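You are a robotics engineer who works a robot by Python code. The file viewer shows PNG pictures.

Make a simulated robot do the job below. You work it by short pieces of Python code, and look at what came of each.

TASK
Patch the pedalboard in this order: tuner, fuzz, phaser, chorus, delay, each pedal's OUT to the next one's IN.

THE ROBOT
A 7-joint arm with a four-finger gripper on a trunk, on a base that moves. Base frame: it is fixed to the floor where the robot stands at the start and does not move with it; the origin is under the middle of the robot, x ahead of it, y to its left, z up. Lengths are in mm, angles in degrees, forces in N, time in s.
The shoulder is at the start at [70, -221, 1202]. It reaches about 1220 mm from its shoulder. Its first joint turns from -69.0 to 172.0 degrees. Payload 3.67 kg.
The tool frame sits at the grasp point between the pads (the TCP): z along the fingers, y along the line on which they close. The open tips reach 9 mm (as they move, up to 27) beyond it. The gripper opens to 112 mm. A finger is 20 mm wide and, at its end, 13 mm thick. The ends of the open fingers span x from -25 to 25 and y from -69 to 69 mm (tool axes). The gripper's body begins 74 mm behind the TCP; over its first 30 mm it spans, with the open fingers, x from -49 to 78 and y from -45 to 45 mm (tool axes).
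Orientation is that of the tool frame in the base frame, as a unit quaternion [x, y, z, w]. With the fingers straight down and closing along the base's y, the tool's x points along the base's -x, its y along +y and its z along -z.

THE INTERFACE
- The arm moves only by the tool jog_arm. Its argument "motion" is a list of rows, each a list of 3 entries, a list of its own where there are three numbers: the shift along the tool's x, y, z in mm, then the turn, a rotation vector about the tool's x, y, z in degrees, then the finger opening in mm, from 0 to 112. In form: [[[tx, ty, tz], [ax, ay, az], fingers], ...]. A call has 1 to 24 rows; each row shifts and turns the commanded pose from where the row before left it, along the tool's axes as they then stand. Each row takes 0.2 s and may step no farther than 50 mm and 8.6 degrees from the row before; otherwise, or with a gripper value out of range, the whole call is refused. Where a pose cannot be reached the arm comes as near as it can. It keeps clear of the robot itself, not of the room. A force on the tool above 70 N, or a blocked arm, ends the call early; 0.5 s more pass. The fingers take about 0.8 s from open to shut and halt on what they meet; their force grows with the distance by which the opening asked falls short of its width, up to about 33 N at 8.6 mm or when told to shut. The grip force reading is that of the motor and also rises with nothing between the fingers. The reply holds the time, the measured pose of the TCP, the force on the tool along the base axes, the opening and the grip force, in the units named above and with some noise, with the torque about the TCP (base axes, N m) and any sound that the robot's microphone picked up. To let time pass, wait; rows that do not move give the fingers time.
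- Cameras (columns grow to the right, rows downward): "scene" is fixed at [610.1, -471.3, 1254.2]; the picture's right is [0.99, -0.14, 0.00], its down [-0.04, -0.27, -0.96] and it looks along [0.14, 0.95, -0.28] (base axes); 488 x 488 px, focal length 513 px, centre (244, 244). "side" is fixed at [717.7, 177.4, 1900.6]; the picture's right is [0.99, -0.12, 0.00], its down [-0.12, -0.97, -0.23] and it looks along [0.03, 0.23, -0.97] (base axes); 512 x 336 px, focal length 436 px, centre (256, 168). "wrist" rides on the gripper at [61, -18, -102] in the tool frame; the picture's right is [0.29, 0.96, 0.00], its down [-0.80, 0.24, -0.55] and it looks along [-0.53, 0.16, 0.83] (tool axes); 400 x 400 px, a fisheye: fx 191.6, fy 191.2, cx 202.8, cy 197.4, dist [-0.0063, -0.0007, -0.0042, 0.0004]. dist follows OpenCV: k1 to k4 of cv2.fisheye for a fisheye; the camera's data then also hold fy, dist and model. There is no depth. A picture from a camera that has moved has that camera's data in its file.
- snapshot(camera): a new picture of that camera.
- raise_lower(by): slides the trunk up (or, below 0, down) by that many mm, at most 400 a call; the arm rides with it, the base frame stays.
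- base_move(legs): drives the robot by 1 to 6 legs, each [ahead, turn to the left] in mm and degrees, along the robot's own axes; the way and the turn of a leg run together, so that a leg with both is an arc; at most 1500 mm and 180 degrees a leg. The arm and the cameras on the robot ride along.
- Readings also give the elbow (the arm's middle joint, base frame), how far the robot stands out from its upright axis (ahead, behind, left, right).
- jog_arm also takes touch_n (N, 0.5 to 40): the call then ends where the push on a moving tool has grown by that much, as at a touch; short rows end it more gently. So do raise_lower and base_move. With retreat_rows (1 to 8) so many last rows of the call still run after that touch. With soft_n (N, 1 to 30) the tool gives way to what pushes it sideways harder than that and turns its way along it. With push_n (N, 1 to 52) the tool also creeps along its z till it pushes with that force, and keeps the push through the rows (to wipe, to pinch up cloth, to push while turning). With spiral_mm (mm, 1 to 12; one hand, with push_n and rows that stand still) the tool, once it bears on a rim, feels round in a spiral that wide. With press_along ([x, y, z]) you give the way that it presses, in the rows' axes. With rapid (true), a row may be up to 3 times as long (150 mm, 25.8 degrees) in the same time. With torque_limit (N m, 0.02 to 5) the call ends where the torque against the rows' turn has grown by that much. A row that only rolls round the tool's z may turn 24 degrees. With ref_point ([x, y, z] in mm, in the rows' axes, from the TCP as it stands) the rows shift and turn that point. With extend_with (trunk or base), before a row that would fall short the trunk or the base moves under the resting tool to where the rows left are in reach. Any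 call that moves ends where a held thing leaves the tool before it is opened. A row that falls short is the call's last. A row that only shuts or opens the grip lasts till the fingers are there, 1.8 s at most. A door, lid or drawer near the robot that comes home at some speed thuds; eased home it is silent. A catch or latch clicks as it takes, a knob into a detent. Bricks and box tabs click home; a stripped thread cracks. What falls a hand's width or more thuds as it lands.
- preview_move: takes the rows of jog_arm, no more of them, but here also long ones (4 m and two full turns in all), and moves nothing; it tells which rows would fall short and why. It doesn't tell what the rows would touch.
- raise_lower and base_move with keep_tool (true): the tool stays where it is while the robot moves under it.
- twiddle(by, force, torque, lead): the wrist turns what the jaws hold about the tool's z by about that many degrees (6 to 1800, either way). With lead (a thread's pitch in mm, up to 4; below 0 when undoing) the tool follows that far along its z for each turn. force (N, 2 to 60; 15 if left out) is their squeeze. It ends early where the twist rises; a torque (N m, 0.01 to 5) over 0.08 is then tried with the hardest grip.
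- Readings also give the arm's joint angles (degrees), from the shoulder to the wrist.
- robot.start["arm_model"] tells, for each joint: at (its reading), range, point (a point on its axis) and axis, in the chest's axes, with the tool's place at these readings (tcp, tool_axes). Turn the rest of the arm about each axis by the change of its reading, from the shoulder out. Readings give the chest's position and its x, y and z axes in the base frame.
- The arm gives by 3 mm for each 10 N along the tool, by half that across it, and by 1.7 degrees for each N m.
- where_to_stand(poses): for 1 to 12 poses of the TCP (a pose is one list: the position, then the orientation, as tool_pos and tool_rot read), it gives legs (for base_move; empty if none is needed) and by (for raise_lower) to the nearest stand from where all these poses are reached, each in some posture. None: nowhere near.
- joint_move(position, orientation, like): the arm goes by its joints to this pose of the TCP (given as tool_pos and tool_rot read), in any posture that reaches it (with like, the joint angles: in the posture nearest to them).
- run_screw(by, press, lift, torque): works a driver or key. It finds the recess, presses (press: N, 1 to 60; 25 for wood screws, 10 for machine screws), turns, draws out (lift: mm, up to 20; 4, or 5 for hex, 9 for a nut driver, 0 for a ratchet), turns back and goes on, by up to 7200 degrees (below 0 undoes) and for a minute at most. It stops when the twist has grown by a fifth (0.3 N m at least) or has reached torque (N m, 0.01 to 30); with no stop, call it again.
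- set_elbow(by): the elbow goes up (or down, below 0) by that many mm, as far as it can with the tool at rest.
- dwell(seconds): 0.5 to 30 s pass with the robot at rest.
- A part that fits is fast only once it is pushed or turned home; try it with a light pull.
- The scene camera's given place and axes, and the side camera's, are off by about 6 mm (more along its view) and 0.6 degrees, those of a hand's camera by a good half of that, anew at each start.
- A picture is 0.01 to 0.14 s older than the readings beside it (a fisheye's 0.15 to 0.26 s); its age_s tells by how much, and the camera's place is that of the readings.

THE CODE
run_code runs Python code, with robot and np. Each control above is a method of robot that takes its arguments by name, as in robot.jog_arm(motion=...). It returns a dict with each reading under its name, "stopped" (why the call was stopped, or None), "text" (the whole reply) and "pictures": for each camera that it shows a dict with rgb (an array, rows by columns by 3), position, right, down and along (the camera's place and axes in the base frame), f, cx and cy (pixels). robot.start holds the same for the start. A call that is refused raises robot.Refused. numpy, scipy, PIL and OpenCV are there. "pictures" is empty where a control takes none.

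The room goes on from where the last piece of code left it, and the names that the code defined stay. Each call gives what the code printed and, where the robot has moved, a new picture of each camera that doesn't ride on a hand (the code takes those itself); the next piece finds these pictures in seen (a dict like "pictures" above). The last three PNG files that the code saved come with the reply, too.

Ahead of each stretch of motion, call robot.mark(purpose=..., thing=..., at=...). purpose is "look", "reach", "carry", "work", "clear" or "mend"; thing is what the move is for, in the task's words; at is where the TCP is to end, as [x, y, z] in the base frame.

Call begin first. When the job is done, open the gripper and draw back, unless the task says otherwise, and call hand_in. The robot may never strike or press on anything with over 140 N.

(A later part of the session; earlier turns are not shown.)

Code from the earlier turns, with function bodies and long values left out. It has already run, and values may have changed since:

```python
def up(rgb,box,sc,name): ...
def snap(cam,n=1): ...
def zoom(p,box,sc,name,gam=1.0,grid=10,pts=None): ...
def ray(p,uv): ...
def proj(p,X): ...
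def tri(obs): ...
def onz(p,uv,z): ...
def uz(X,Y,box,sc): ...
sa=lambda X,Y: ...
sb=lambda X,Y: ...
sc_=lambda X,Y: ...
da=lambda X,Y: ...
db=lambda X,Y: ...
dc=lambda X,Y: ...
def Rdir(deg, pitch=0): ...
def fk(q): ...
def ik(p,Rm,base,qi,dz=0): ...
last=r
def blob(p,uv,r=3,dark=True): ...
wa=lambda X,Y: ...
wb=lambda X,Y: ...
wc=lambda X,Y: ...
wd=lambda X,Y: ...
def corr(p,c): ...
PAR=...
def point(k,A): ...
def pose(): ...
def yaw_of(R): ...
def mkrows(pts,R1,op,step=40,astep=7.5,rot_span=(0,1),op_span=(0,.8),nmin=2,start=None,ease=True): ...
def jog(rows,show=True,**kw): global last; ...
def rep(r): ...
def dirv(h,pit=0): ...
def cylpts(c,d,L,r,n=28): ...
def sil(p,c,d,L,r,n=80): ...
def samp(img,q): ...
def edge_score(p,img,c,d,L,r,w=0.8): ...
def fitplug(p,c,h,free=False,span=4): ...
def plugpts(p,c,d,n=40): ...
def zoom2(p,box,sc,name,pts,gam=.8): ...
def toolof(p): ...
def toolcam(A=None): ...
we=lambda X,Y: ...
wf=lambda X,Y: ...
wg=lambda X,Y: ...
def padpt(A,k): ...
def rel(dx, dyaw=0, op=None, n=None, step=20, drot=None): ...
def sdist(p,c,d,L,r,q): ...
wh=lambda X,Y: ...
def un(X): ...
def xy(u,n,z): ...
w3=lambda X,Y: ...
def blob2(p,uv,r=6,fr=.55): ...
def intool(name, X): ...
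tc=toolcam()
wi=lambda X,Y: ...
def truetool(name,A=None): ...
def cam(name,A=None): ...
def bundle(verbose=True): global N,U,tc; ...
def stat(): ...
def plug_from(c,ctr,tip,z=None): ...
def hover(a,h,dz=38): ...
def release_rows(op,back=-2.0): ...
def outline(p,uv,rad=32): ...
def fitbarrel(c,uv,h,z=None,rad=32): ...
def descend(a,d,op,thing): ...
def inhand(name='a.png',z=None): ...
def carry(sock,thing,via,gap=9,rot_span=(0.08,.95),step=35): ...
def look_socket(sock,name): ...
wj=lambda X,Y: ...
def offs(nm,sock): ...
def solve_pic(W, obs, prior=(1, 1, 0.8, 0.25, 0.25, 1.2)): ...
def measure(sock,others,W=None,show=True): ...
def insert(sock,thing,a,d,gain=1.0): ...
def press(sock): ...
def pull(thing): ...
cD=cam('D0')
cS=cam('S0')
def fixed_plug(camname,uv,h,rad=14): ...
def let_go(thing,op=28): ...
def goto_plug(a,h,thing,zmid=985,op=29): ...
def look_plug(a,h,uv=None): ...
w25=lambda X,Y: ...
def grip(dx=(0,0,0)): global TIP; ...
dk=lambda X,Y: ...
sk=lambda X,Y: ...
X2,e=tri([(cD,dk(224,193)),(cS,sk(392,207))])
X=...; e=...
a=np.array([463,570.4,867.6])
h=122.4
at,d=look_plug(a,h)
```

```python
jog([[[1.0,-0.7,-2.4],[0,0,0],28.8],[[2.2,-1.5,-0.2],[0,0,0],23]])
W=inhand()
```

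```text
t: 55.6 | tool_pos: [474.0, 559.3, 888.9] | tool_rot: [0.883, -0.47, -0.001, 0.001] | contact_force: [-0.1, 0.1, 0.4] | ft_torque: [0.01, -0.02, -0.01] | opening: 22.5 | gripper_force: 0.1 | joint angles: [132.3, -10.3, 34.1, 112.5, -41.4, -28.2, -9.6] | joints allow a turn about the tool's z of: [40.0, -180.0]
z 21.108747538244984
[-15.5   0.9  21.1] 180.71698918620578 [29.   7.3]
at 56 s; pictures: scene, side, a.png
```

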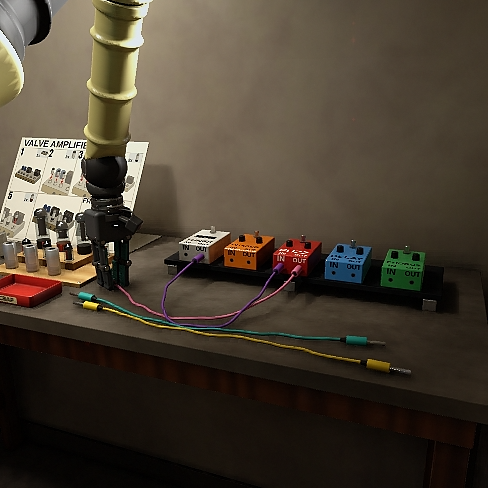

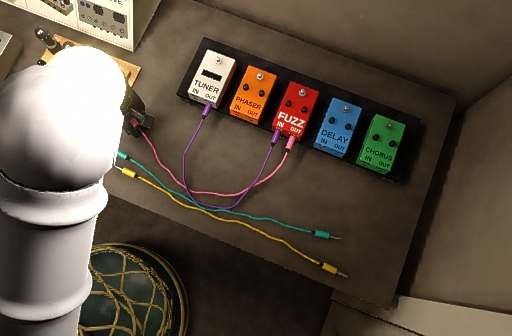

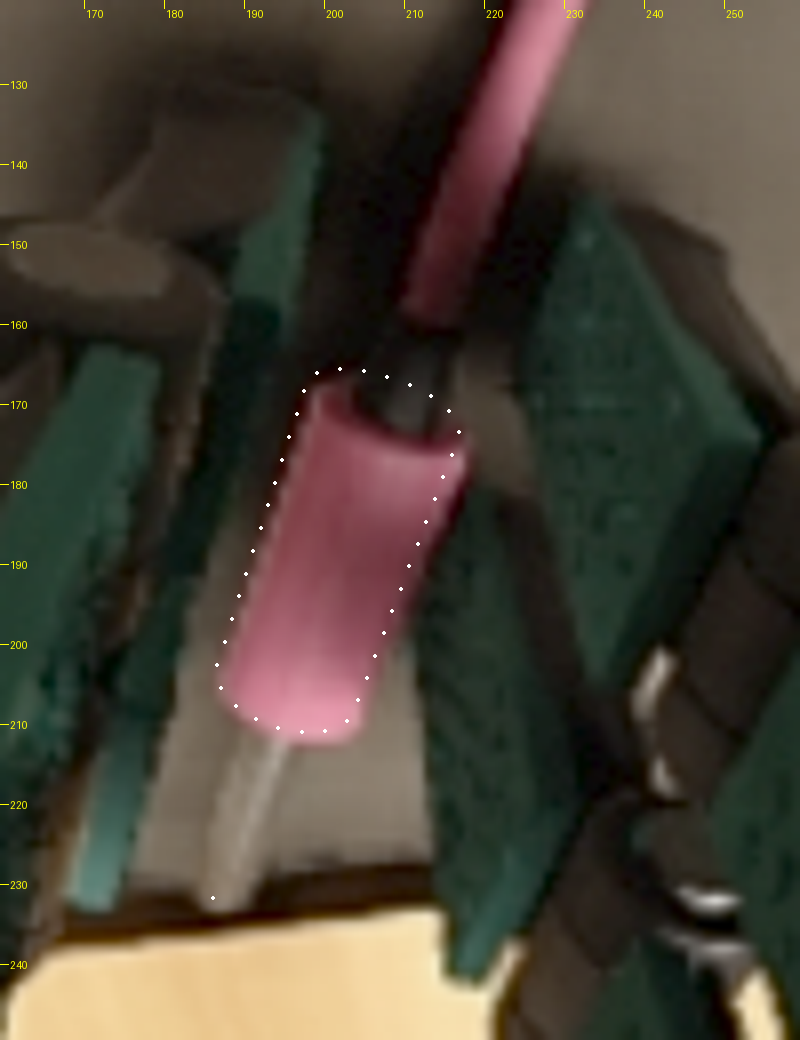

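```python
Wg,z=grip()
assert 12<last['opening']<16
TIP=np.array([-60.8,0.2,z])
zoom2(Wg,(160,190,230,270),8,'c.png',[proj(tc,[x,TIP[1],TIP[2]]) for x in (TIP[0],TIP[0]+10,TIP[0]+20)],.6)
p0,_=pose(); u0=un(p0)
carry('pha_I','pink patch cable, plug to the phaser IN',[xy(u0[0]+8,u0[1]-3,u0[2]+32),xy(-60,-105,965),xy(30,-98,968),xy(80,-90,945)],gap=8,step=32)
a,d,W,obs=measure('pha_I',['del_I'])
zoom2(W,(0,0,400,300),3,'a.png',[o[1] for o in obs],.7)
```

```text
t: 56.2 | tool_pos: [474.1, 559.3, 888.8] | tool_rot: [0.883, -0.47, -0.001, 0.001] | contact_force: [-0.2, -1.0, 0.1] | mean force: [0.12, 0.17, 0.12] | ft_torque: [-0.03, 0.04, 0.02] | opening: 14.3 | gripper_force: 33.0 | joint angles: [132.3, -10.3, 34.1, 112.5, -41.4, -28.2, -9.6] | joints allow a turn about the tool's z of: [40.0, -180.0]
z in hand 21.152157794844584
12 [ 89.1 -68.7 932.4]
t: 59.1 | tool_pos: [688.2, 480.7, 933.6] | tool_rot: [-0.507, 0.862, -0.002, -0.001] | contact_force: [-1.1, -0.1, 0.3] | ft_torque: [-0.03, -0.02, 0.0] | opening: 14.3 | gripper_force: 32.9 | joint angles: [137.7, -0.3, 15.2, 112.5, -21.9, -28.0, 15.8] | joints allow a turn about the tool's z of: [90.0, -220.0]
socket in tool [-70.9  -0.8  20.6] axis [-100.    -0.4   -0.3] off [-10.1  -1.   -0.5] res [ 0.1 -0.2 -0.1  0. ] e [ 2.3 -0.3  0.5  0.2  0.1 -0.3] z 932.0877548882409 933.6
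at 59 s; pictures: scene, side, c.png, b.png, a.png
```

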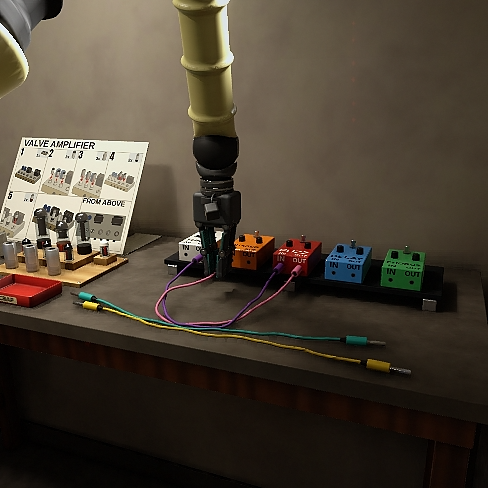

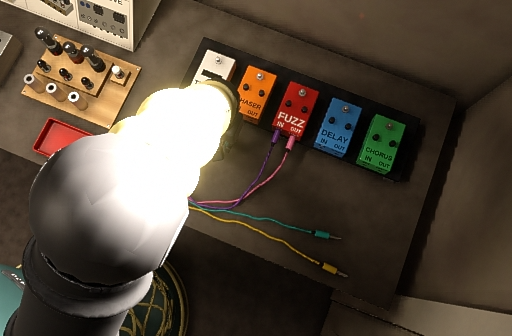

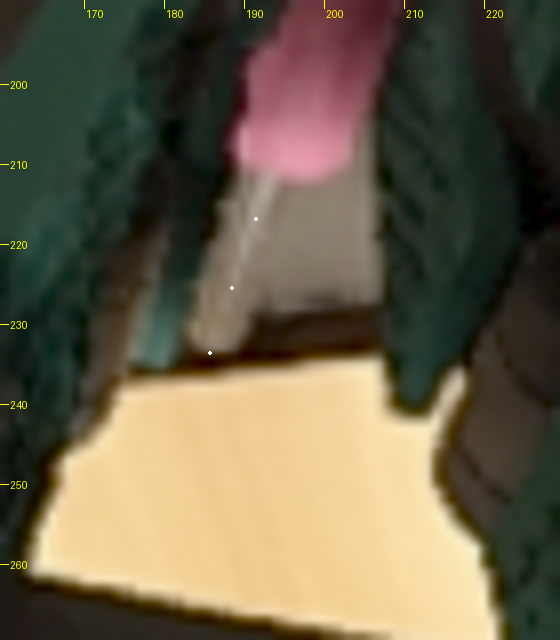

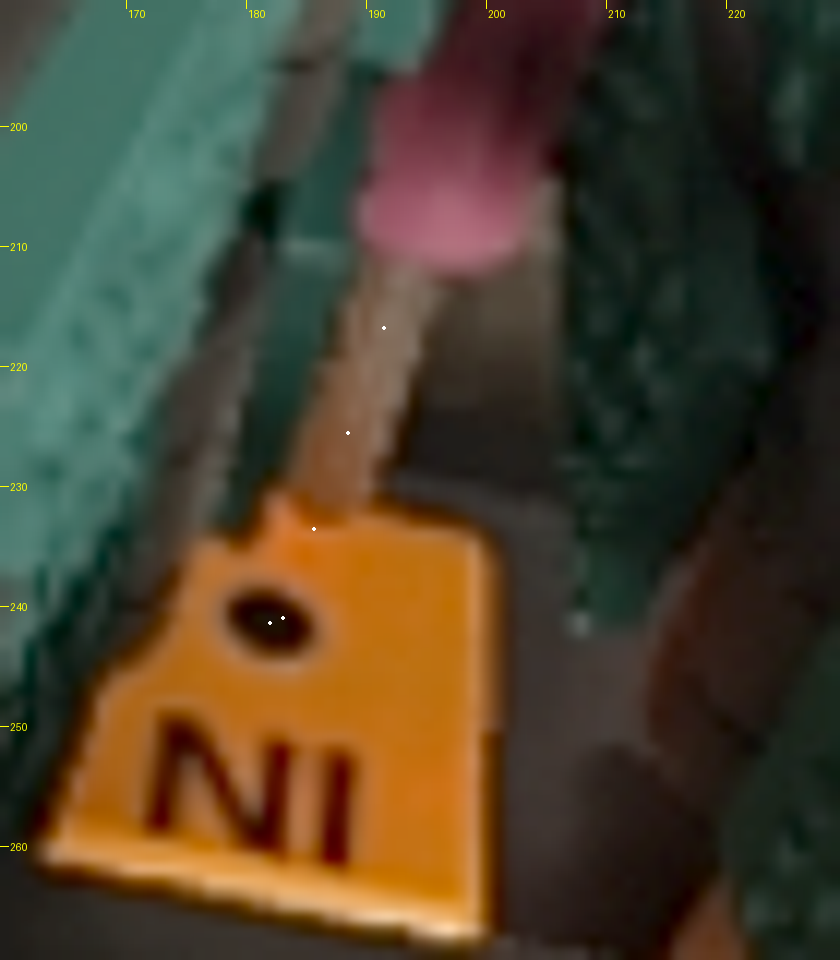

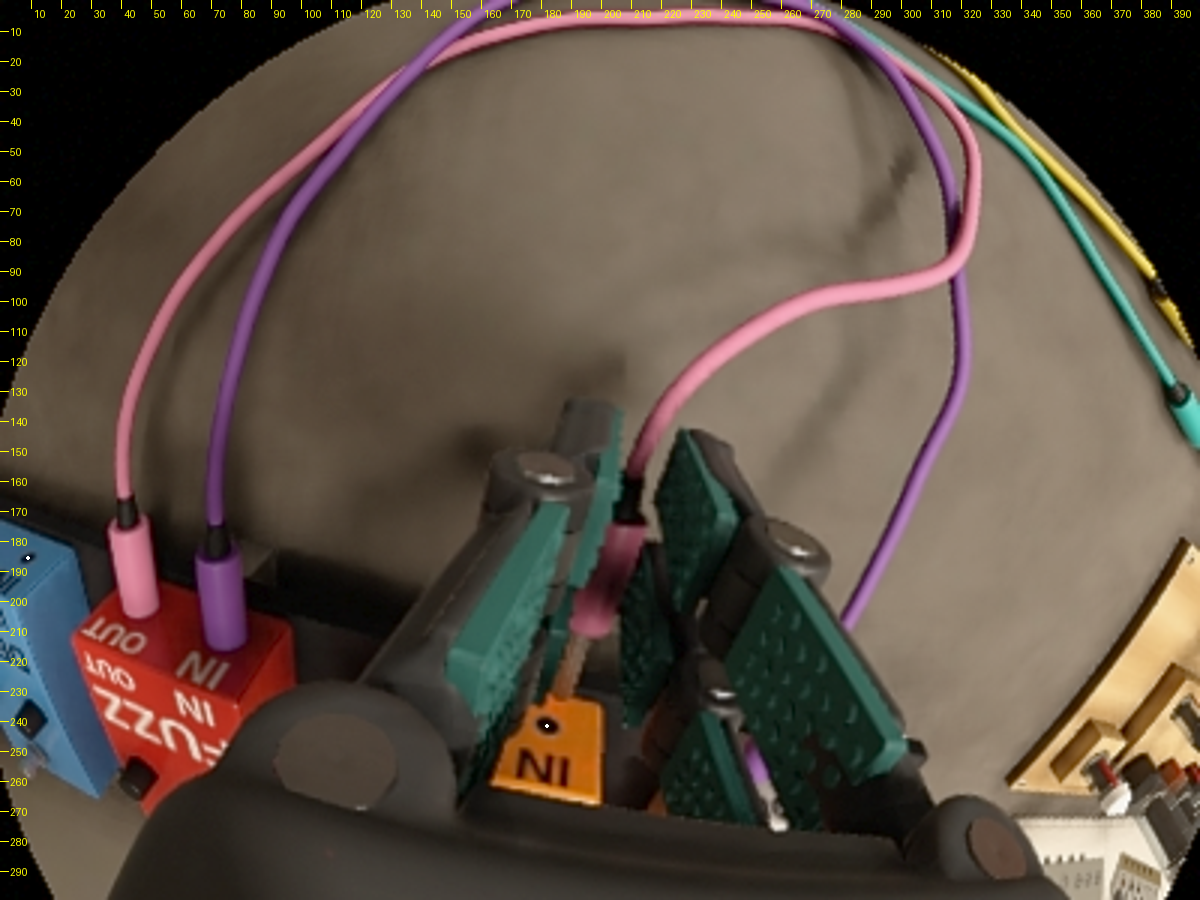

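```python
def pull(thing):
    p,R=pose(); F=R.inv().apply(last['contact_force']); dx=float(np.clip((F[0]+3.5)/2.9,1,9))
    robot.mark(purpose='work',thing=thing+', light pull',at=[float(x) for x in p])
    jog([[[dx/2,0,0],[0,0,0],0],[[dx/2,0,0],[0,0,0],0],[[0,0,0],[0,0,0],0]]); stat()
ok=insert('pha_I','pink patch cable, plug into the phaser IN',a,d,gain=.5)
if ok: pull('pink plug in the phaser IN')
W=snap('wrist',4); zoom2(W,(160,160,300,280),7,'b.png',[],.5)
Sx=snap('scene',6); Dx=snap('side',6)
zoom(Sx,(50,230,330,360),5,'c.png',.7)
```

```text
t: 60.9 | tool_pos: [698.7, 497.6, 933.5] | tool_rot: [-0.508, 0.861, -0.002, -0.001] | contact_force: [-2.0, -1.3, -0.7] | ft_torque: [-0.06, 0.05, 0.04] | opening: 14.3 | gripper_force: 32.3 | joint angles: [136.4, 0.3, 16.0, 109.5, -22.9, -30.2, 16.2] | joints allow a turn about the tool's z of: [90.0, -220.0]
un [ 89.8 -49.1 933.5] force in tool [2.1 1.1 0.7]
depth 11.55423281126307
t: 63.5 | tool_pos: [707.0, 515.3, 932.2] | tool_rot: [-0.506, 0.862, -0.005, -0.002] | contact_force: [-3.3, -6.2, 1.5] | ft_torque: [-0.12, 0.06, -0.02] | opening: 14.3 | gripper_force: 32.9 | joint angles: [135.1, -0.1, 16.3, 106.3, -22.3, -32.4, 15.7] | joints allow a turn about the tool's z of: [90.0, -220.0] | heard: snap | stopped in row 10: the force on the tool changed by as much as was asked; the commanded pose now lies on the row's line, as far along as the tool got
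un [ 88.4 -29.6 932.2] force in tool [ 7.  -0.2 -1.4]
depth 31.05870637146581
t: 64.2 | tool_pos: [706.9, 515.0, 931.9] | tool_rot: [-0.507, 0.862, -0.002, 0.0] | contact_force: [2.3, 3.0, 0.1] | ft_torque: [-0.09, 0.03, 0.0] | opening: 14.3 | gripper_force: 33.0 | joint angles: [135.2, 0.0, 16.2, 106.7, -22.4, -31.6, 15.7] | joints allow a turn about the tool's z of: [90.0, -220.0]
un [ 88.5 -29.9 931.9] force in tool [-3.7 -0.6 -0.1]
at 64 s; pictures: scene, side, b.png, c.png
```

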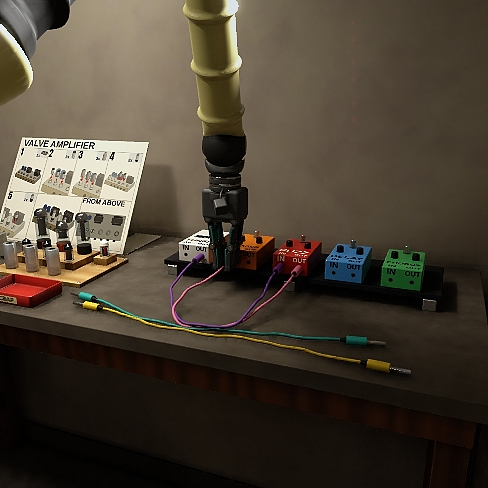

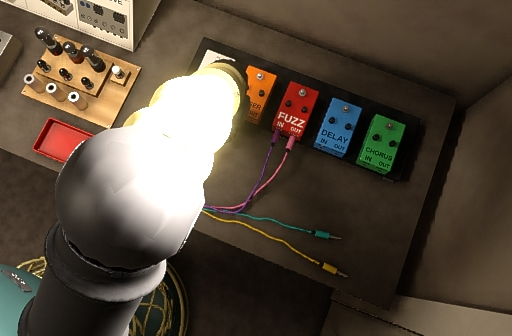

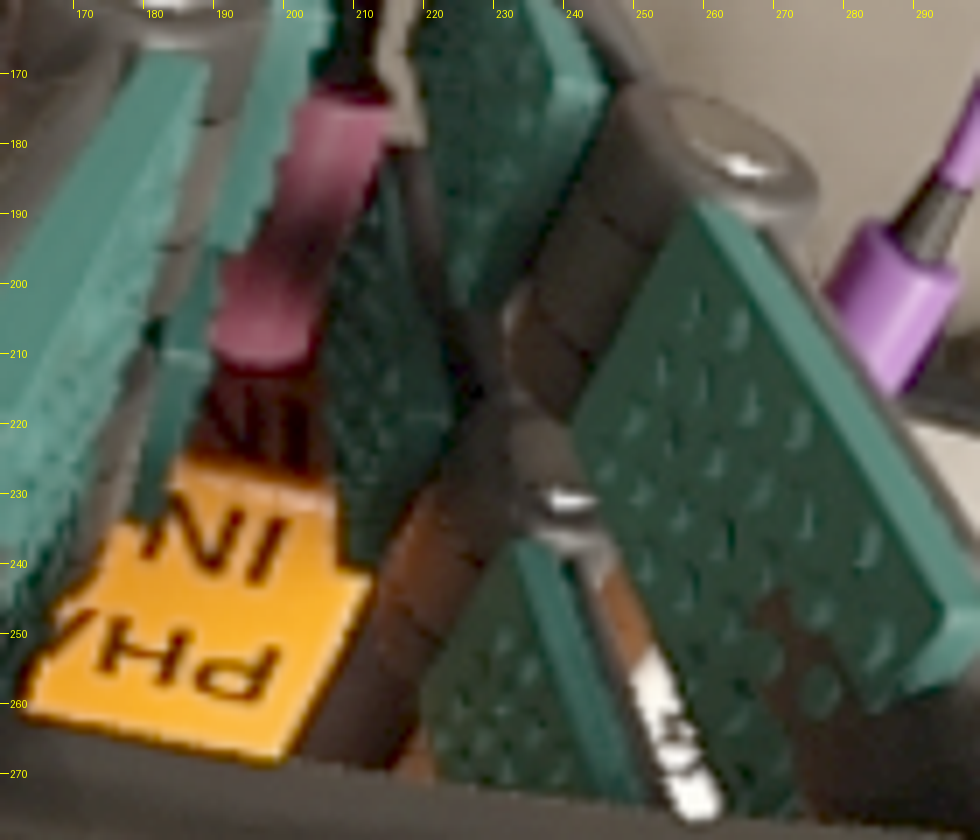

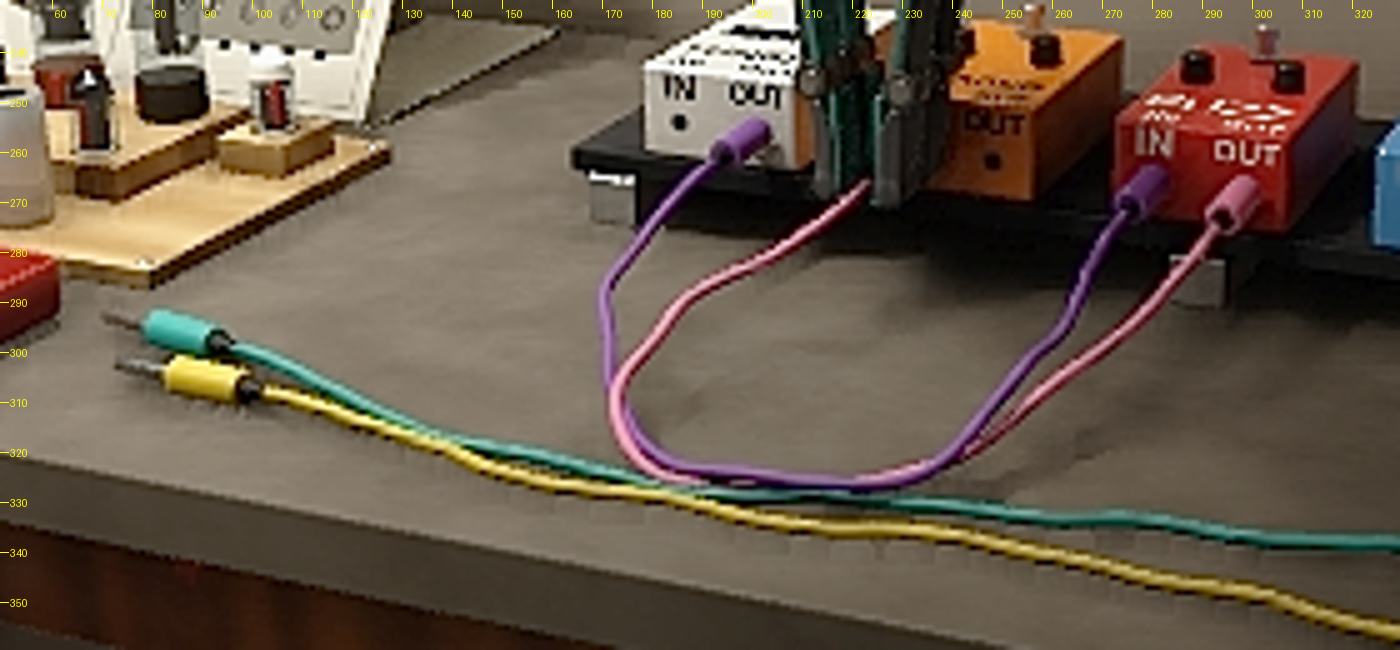

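```python
print([un(onz(cD,q,860.5)) for q in [(0,150),(100,190),(398,309),(466,101)]])
a,h=fixed_plug('scene',(357,340),-24,20); a2,h2=fixed_plug('side',(322,235),-24)
a=(a+a2)/2; h=(h+h2)/2
let_go('pink plug in the phaser IN',op=24)
goto_plug(a,h,'teal patch cable, right plug')
at,d=look_plug(a,h)
```

```text
[array([-421.3, -290.5,  860.5]), array([-148.8, -286.9,  860.5]), array([ 602.6, -276.5,  860.5]), array([607.3, 271.1, 860.5])]
scene [889.6 239.8 867.6] -16.1 [30.6  5.7] [ 381.8 -182.   867.6]
side [889.2 237.8 867.6] -19.5 [30.5  6.7] [ 382.4 -184.   867.6]
12
t: 67.8 | tool_pos: [875.2, 240.9, 925.9] | tool_rot: [0.154, 0.988, 0.005, -0.002] | contact_force: [-0.1, 0.3, -0.3] | ft_torque: [0.02, 0.01, 0.02] | opening: 28.5 | gripper_force: 0.3 | joint angles: [141.2, 11.4, -12.9, 116.7, 0.0, -22.9, 46.2] | joints allow a turn about the tool's z of: [180.0, -280.0]
[890.3 236.2 867.6] -20.21786957387827 [28.4  6.2] tool [-15.   -1.1  58.1] [-99.9  -4.5  -0.6]
at 68 s; pictures: scene, side, a.png, b.png
```

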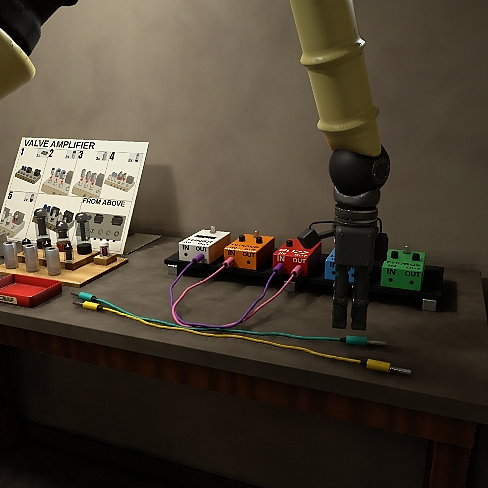

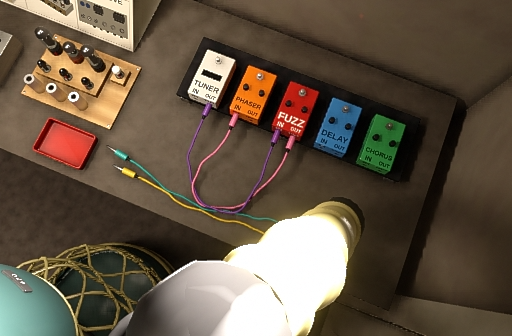

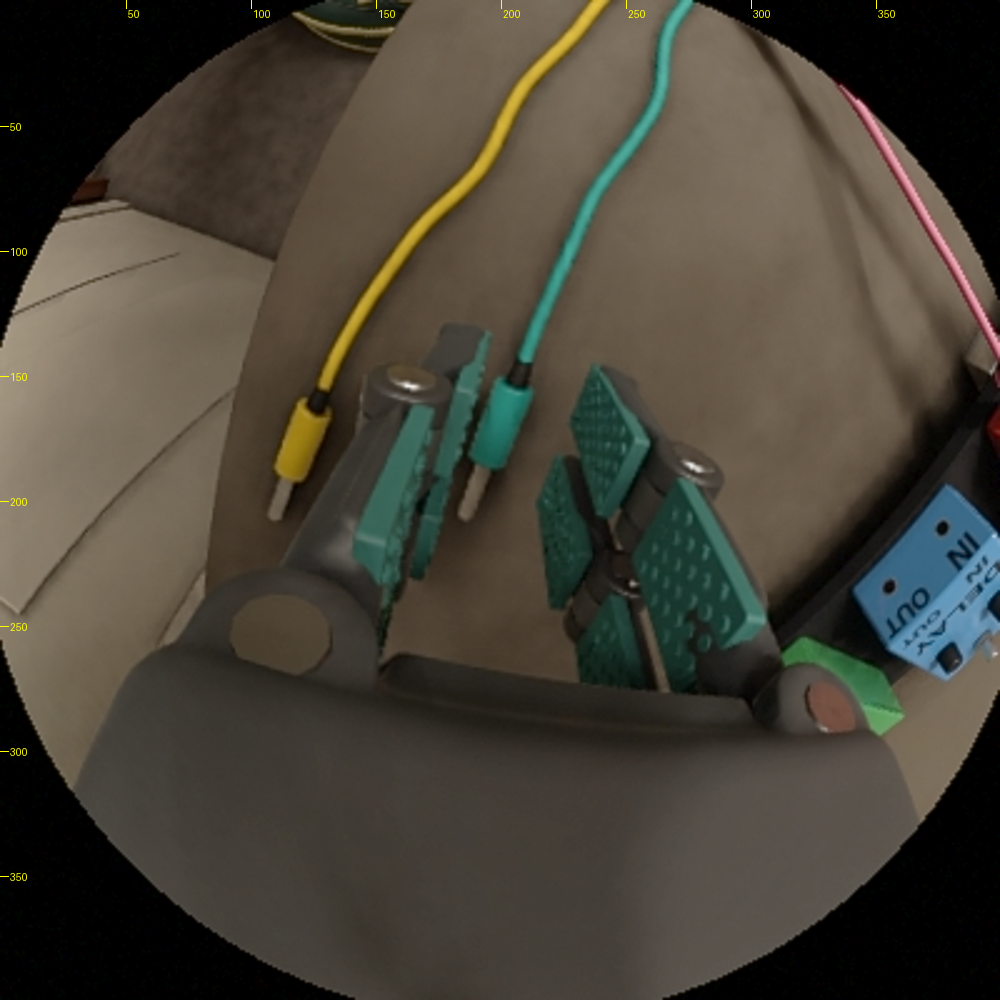

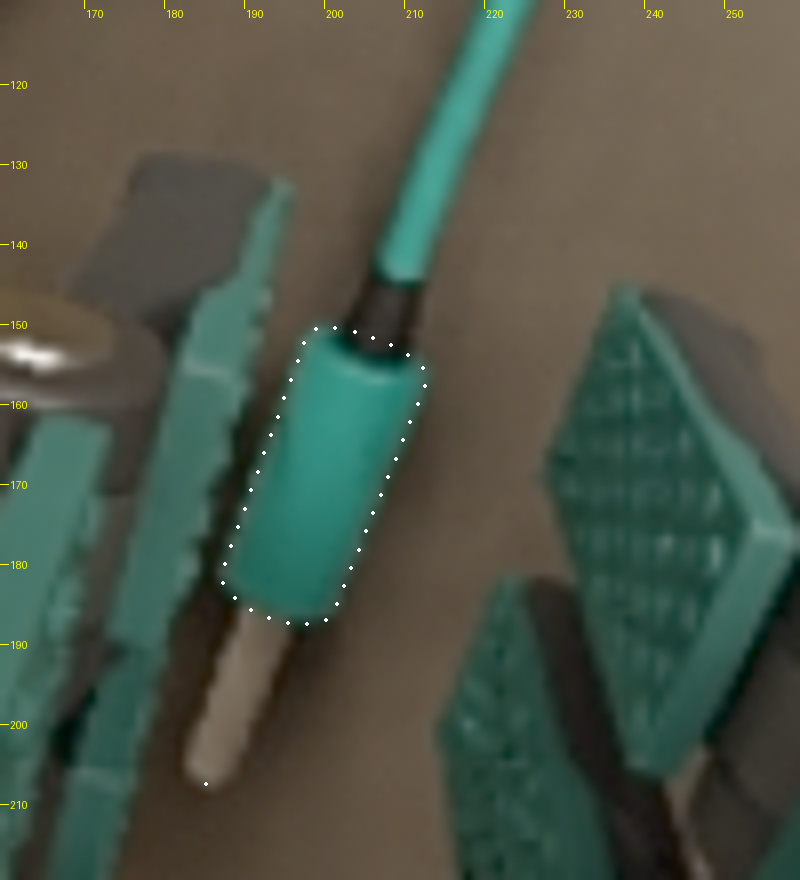

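```python
GZ=21.2
descend(at,d*[1,.8,1],28.5,'teal patch cable, right plug')
W=inhand()
```

```text
t: 69.1 | tool_pos: [881.4, 242.6, 887.0] | tool_rot: [0.171, 0.985, 0.001, 0.002] | contact_force: [-0.1, 0.7, -0.5] | ft_torque: [-0.03, 0.02, 0.01] | opening: 28.5 | gripper_force: 0.0 | joint angles: [136.8, 11.5, -12.6, 115.4, 1.1, -19.9, 47.2] | joints allow a turn about the tool's z of: [180.0, -280.0]
z 19.934464176701113
[-10.1  -0.8  19.9] 179.55619125872883 [28.9  6.5]
at 69 s; pictures: scene, side, a.png
```

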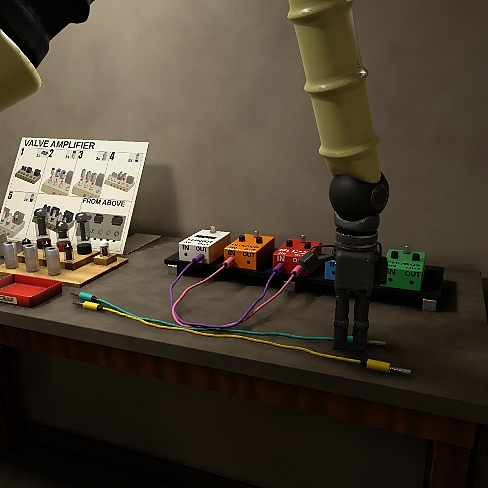

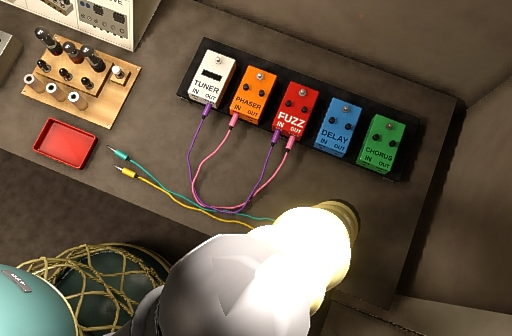

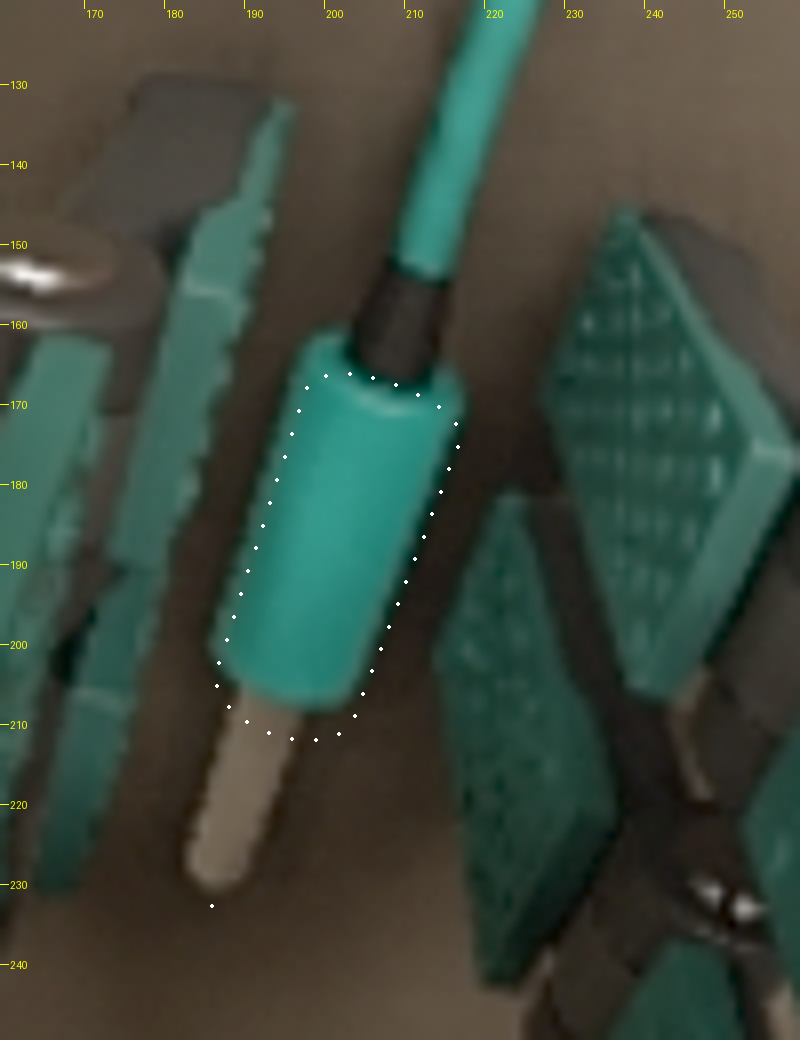

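```python
jog([[[2.0,-0.3,-0.8],[0,0,0],22]])
W=inhand()
```

```text
t: 69.8 | tool_pos: [878.2, 242.5, 889.1] | tool_rot: [0.171, 0.985, 0.001, 0.001] | contact_force: [0.3, 0.5, -0.1] | ft_torque: [-0.03, -0.01, 0.03] | opening: 22.6 | gripper_force: 0.0 | joint angles: [137.0, 11.4, -12.6, 115.6, 1.2, -20.0, 47.2] | joints allow a turn about the tool's z of: [180.0, -280.0]
z 21.076509961799275
[-12.3  -0.4  21.1] 180.06326362168468 [28.9  6.5]
at 70 s; pictures: scene, side, a.png
```

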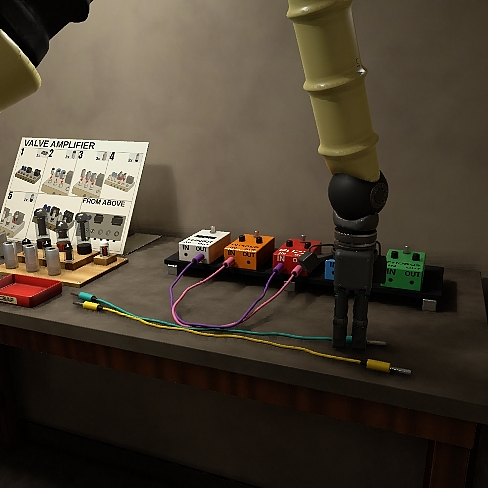

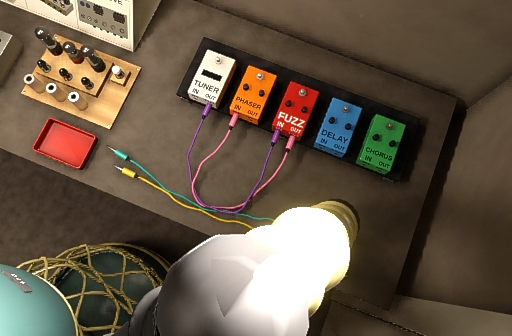

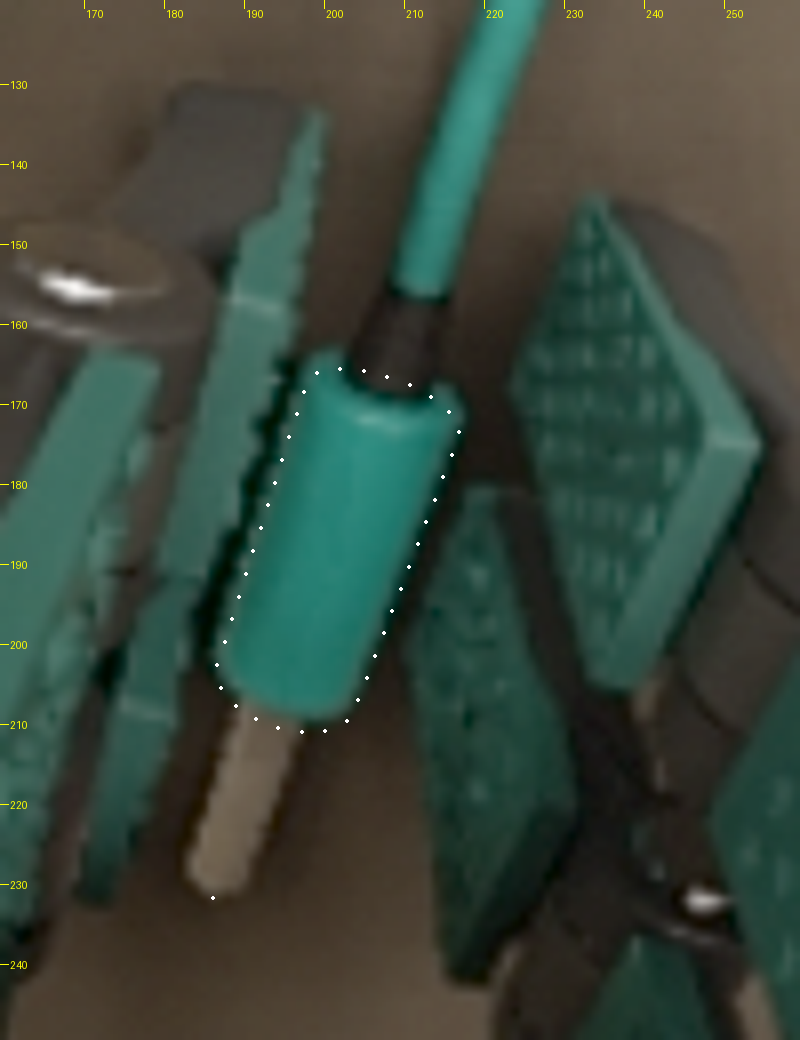

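```python
Wg,z=grip()
assert 12<last['opening']<16
TIP=np.array([-58.3,0.2,z])
zoom2(Wg,(160,190,230,270),8,'c.png',[proj(tc,[x,TIP[1],TIP[2]]) for x in (TIP[0],TIP[0]+10,TIP[0]+20)],.6)
p0,_=pose(); u0=un(p0)
carry('cho_I','teal patch cable, plug to the chorus IN',[xy(u0[0]+4,u0[1]+8,u0[2]+30),xy(400,-125,938)],gap=8,step=32)
a,d,W,obs=measure('cho_I',[])
zoom2(W,(0,0,400,300),3,'a.png',[o[1] for o in obs],.7)
```

```text
t: 70.5 | tool_pos: [877.9, 242.4, 889.3] | tool_rot: [0.171, 0.985, 0.001, 0.001] | contact_force: [0.4, 0.0, -0.2] | mean force: [0.18, -0.4, 0.33] | ft_torque: [0.0, 0.0, 0.01] | opening: 14.3 | gripper_force: 32.3 | joint angles: [137.0, 11.4, -12.5, 115.7, 1.2, -20.0, 47.2] | joints allow a turn about the tool's z of: [180.0, -280.0]
z in hand 21.421422236103922
12 [413.2 -66.2 932.7]
t: 73.4 | tool_pos: [973.6, 326.0, 932.0] | tool_rot: [-0.506, 0.862, 0.001, -0.001] | contact_force: [1.1, 0.0, -0.4] | ft_torque: [0.01, 0.01, -0.01] | opening: 14.3 | gripper_force: 32.9 | joint angles: [134.4, 24.5, 2.9, 97.6, -30.8, -38.9, -6.3] | joints allow a turn about the tool's z of: [250.0, -190.0]
socket in tool [-65.8  -0.5  21. ] axis [-100.     0.5    0. ] off [-7.5 -0.7 -0.4] res [ 0.  -0.1] e [ 0.8 -0.1  0.5  0.   0.1  0.2] z 932.2623622538542 932.0
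at 73 s; pictures: scene, side, c.png, b.png, a.png
```

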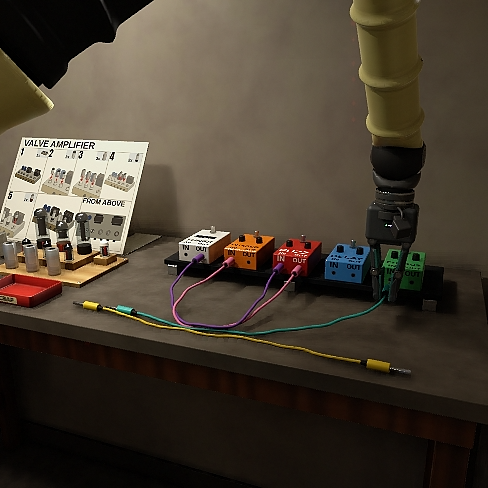

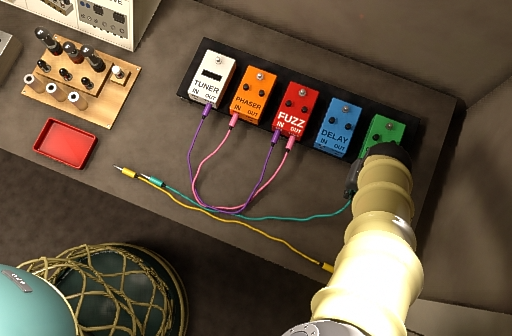

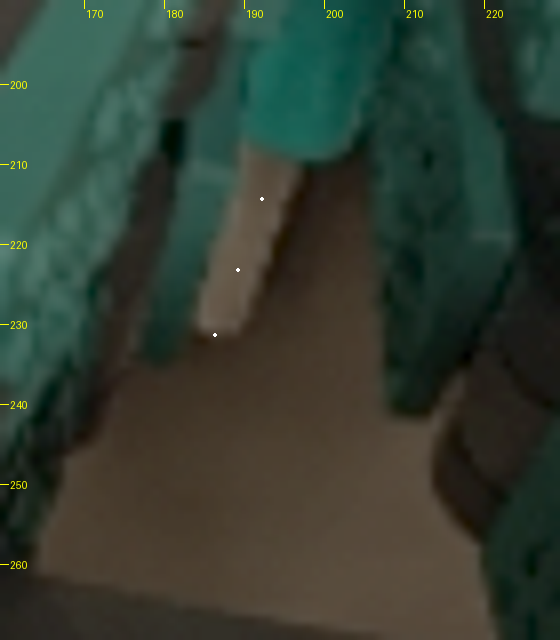

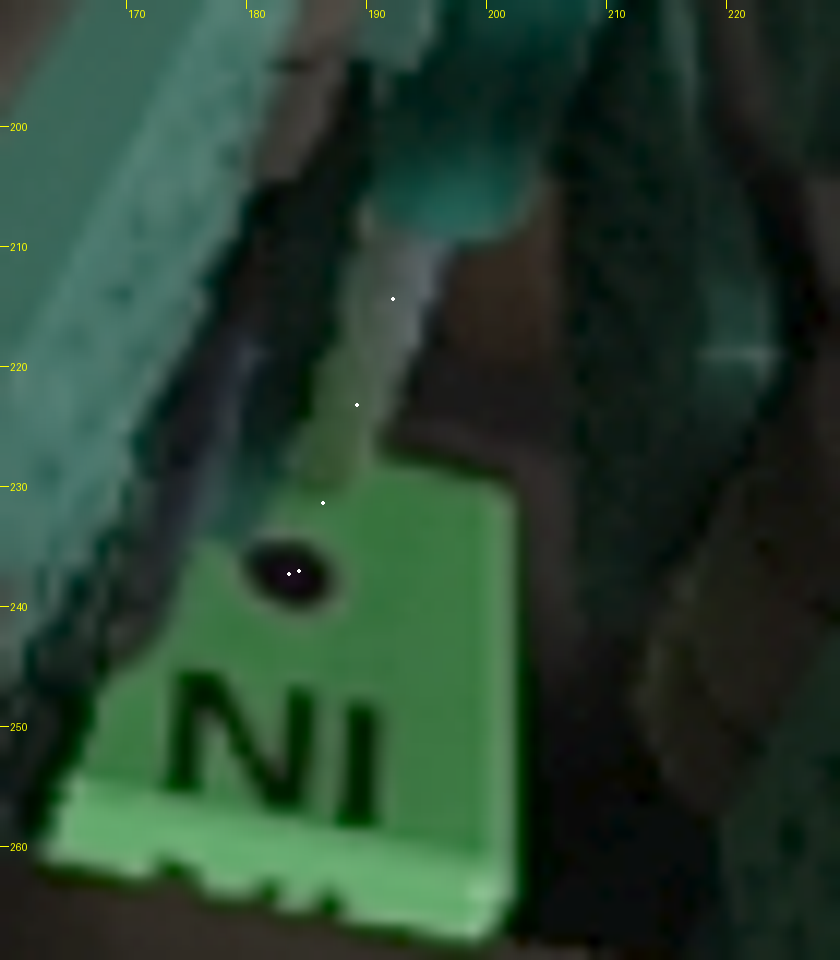

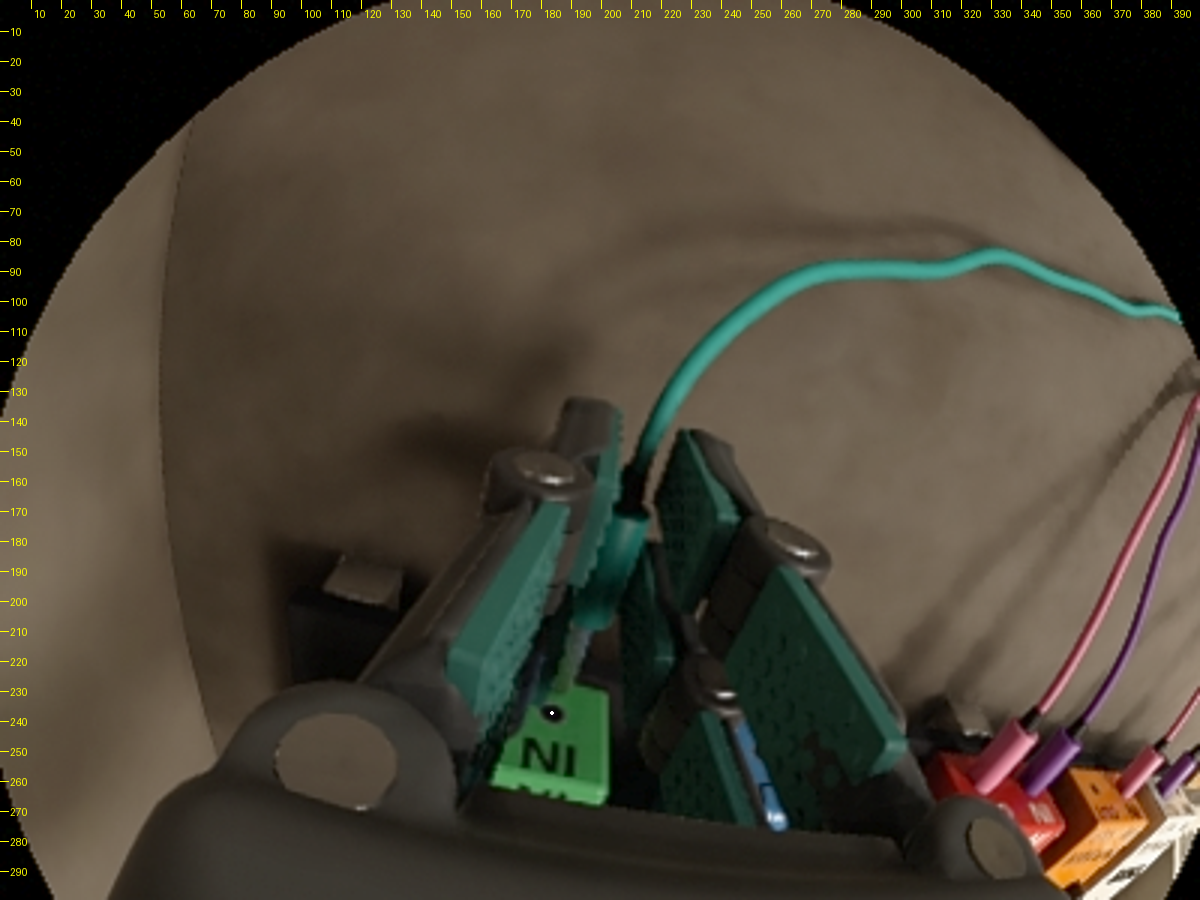

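```python
ok=insert('cho_I','teal patch cable, plug into the chorus IN',a,d,gain=.6)
if ok: pull('teal plug in the chorus IN')
W=snap('wrist',4); zoom2(W,(160,160,300,280),6,'b.png',[],.5)
Sx=snap('scene',8); Dx=snap('side',8)
zoom(Dx,(100,140,260,240),9,'a.png',.7); zoom(Sx,(60,280,220,350),9,'c.png',.7)
```

```text
t: 75.2 | tool_pos: [982.7, 340.5, 935.0] | tool_rot: [-0.509, 0.861, 0.004, 0.001] | contact_force: [-2.5, -2.8, 3.1] | ft_torque: [0.12, -0.06, 0.02] | opening: 14.3 | gripper_force: 32.9 | joint angles: [133.0, 24.2, 4.1, 94.9, -30.2, -40.3, -7.1] | joints allow a turn about the tool's z of: [240.0, -190.0]
un [414.3 -48.8 935. ] force in tool [ 3.6  0.9 -3.1]
depth 9.433584367405487
t: 78.0 | tool_pos: [992.3, 361.5, 933.1] | tool_rot: [-0.507, 0.862, -0.001, -0.006] | contact_force: [-0.7, -3.7, 0.6] | ft_torque: [-0.07, 0.01, -0.09] | opening: 14.3 | gripper_force: 33.0 | joint angles: [131.2, 23.5, 5.6, 91.4, -29.7, -43.0, -6.7] | joints allow a turn about the tool's z of: [240.0, -190.0] | heard: snap | stopped in row 11: the force on the tool changed by as much as was asked; the commanded pose now lies on the row's line, as far along as the tool got
un [412.5 -25.8 933.1] force in tool [ 3.6 -1.2 -0.6]
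depth 32.45448018560556
t: 78.8 | tool_pos: [992.3, 361.2, 932.7] | tool_rot: [-0.508, 0.861, 0.002, -0.001] | contact_force: [0.1, 5.0, -3.2] | ft_torque: [-0.11, 0.09, 0.01] | opening: 14.3 | gripper_force: 32.6 | joint angles: [131.4, 23.7, 5.6, 91.9, -29.9, -42.3, -6.8] | joints allow a turn about the tool's z of: [240.0, -190.0]
un [412.7 -26.  932.7] force in tool [-4.4  2.3  3.2]
at 79 s; pictures: scene, side, b.png, a.png, c.png
```

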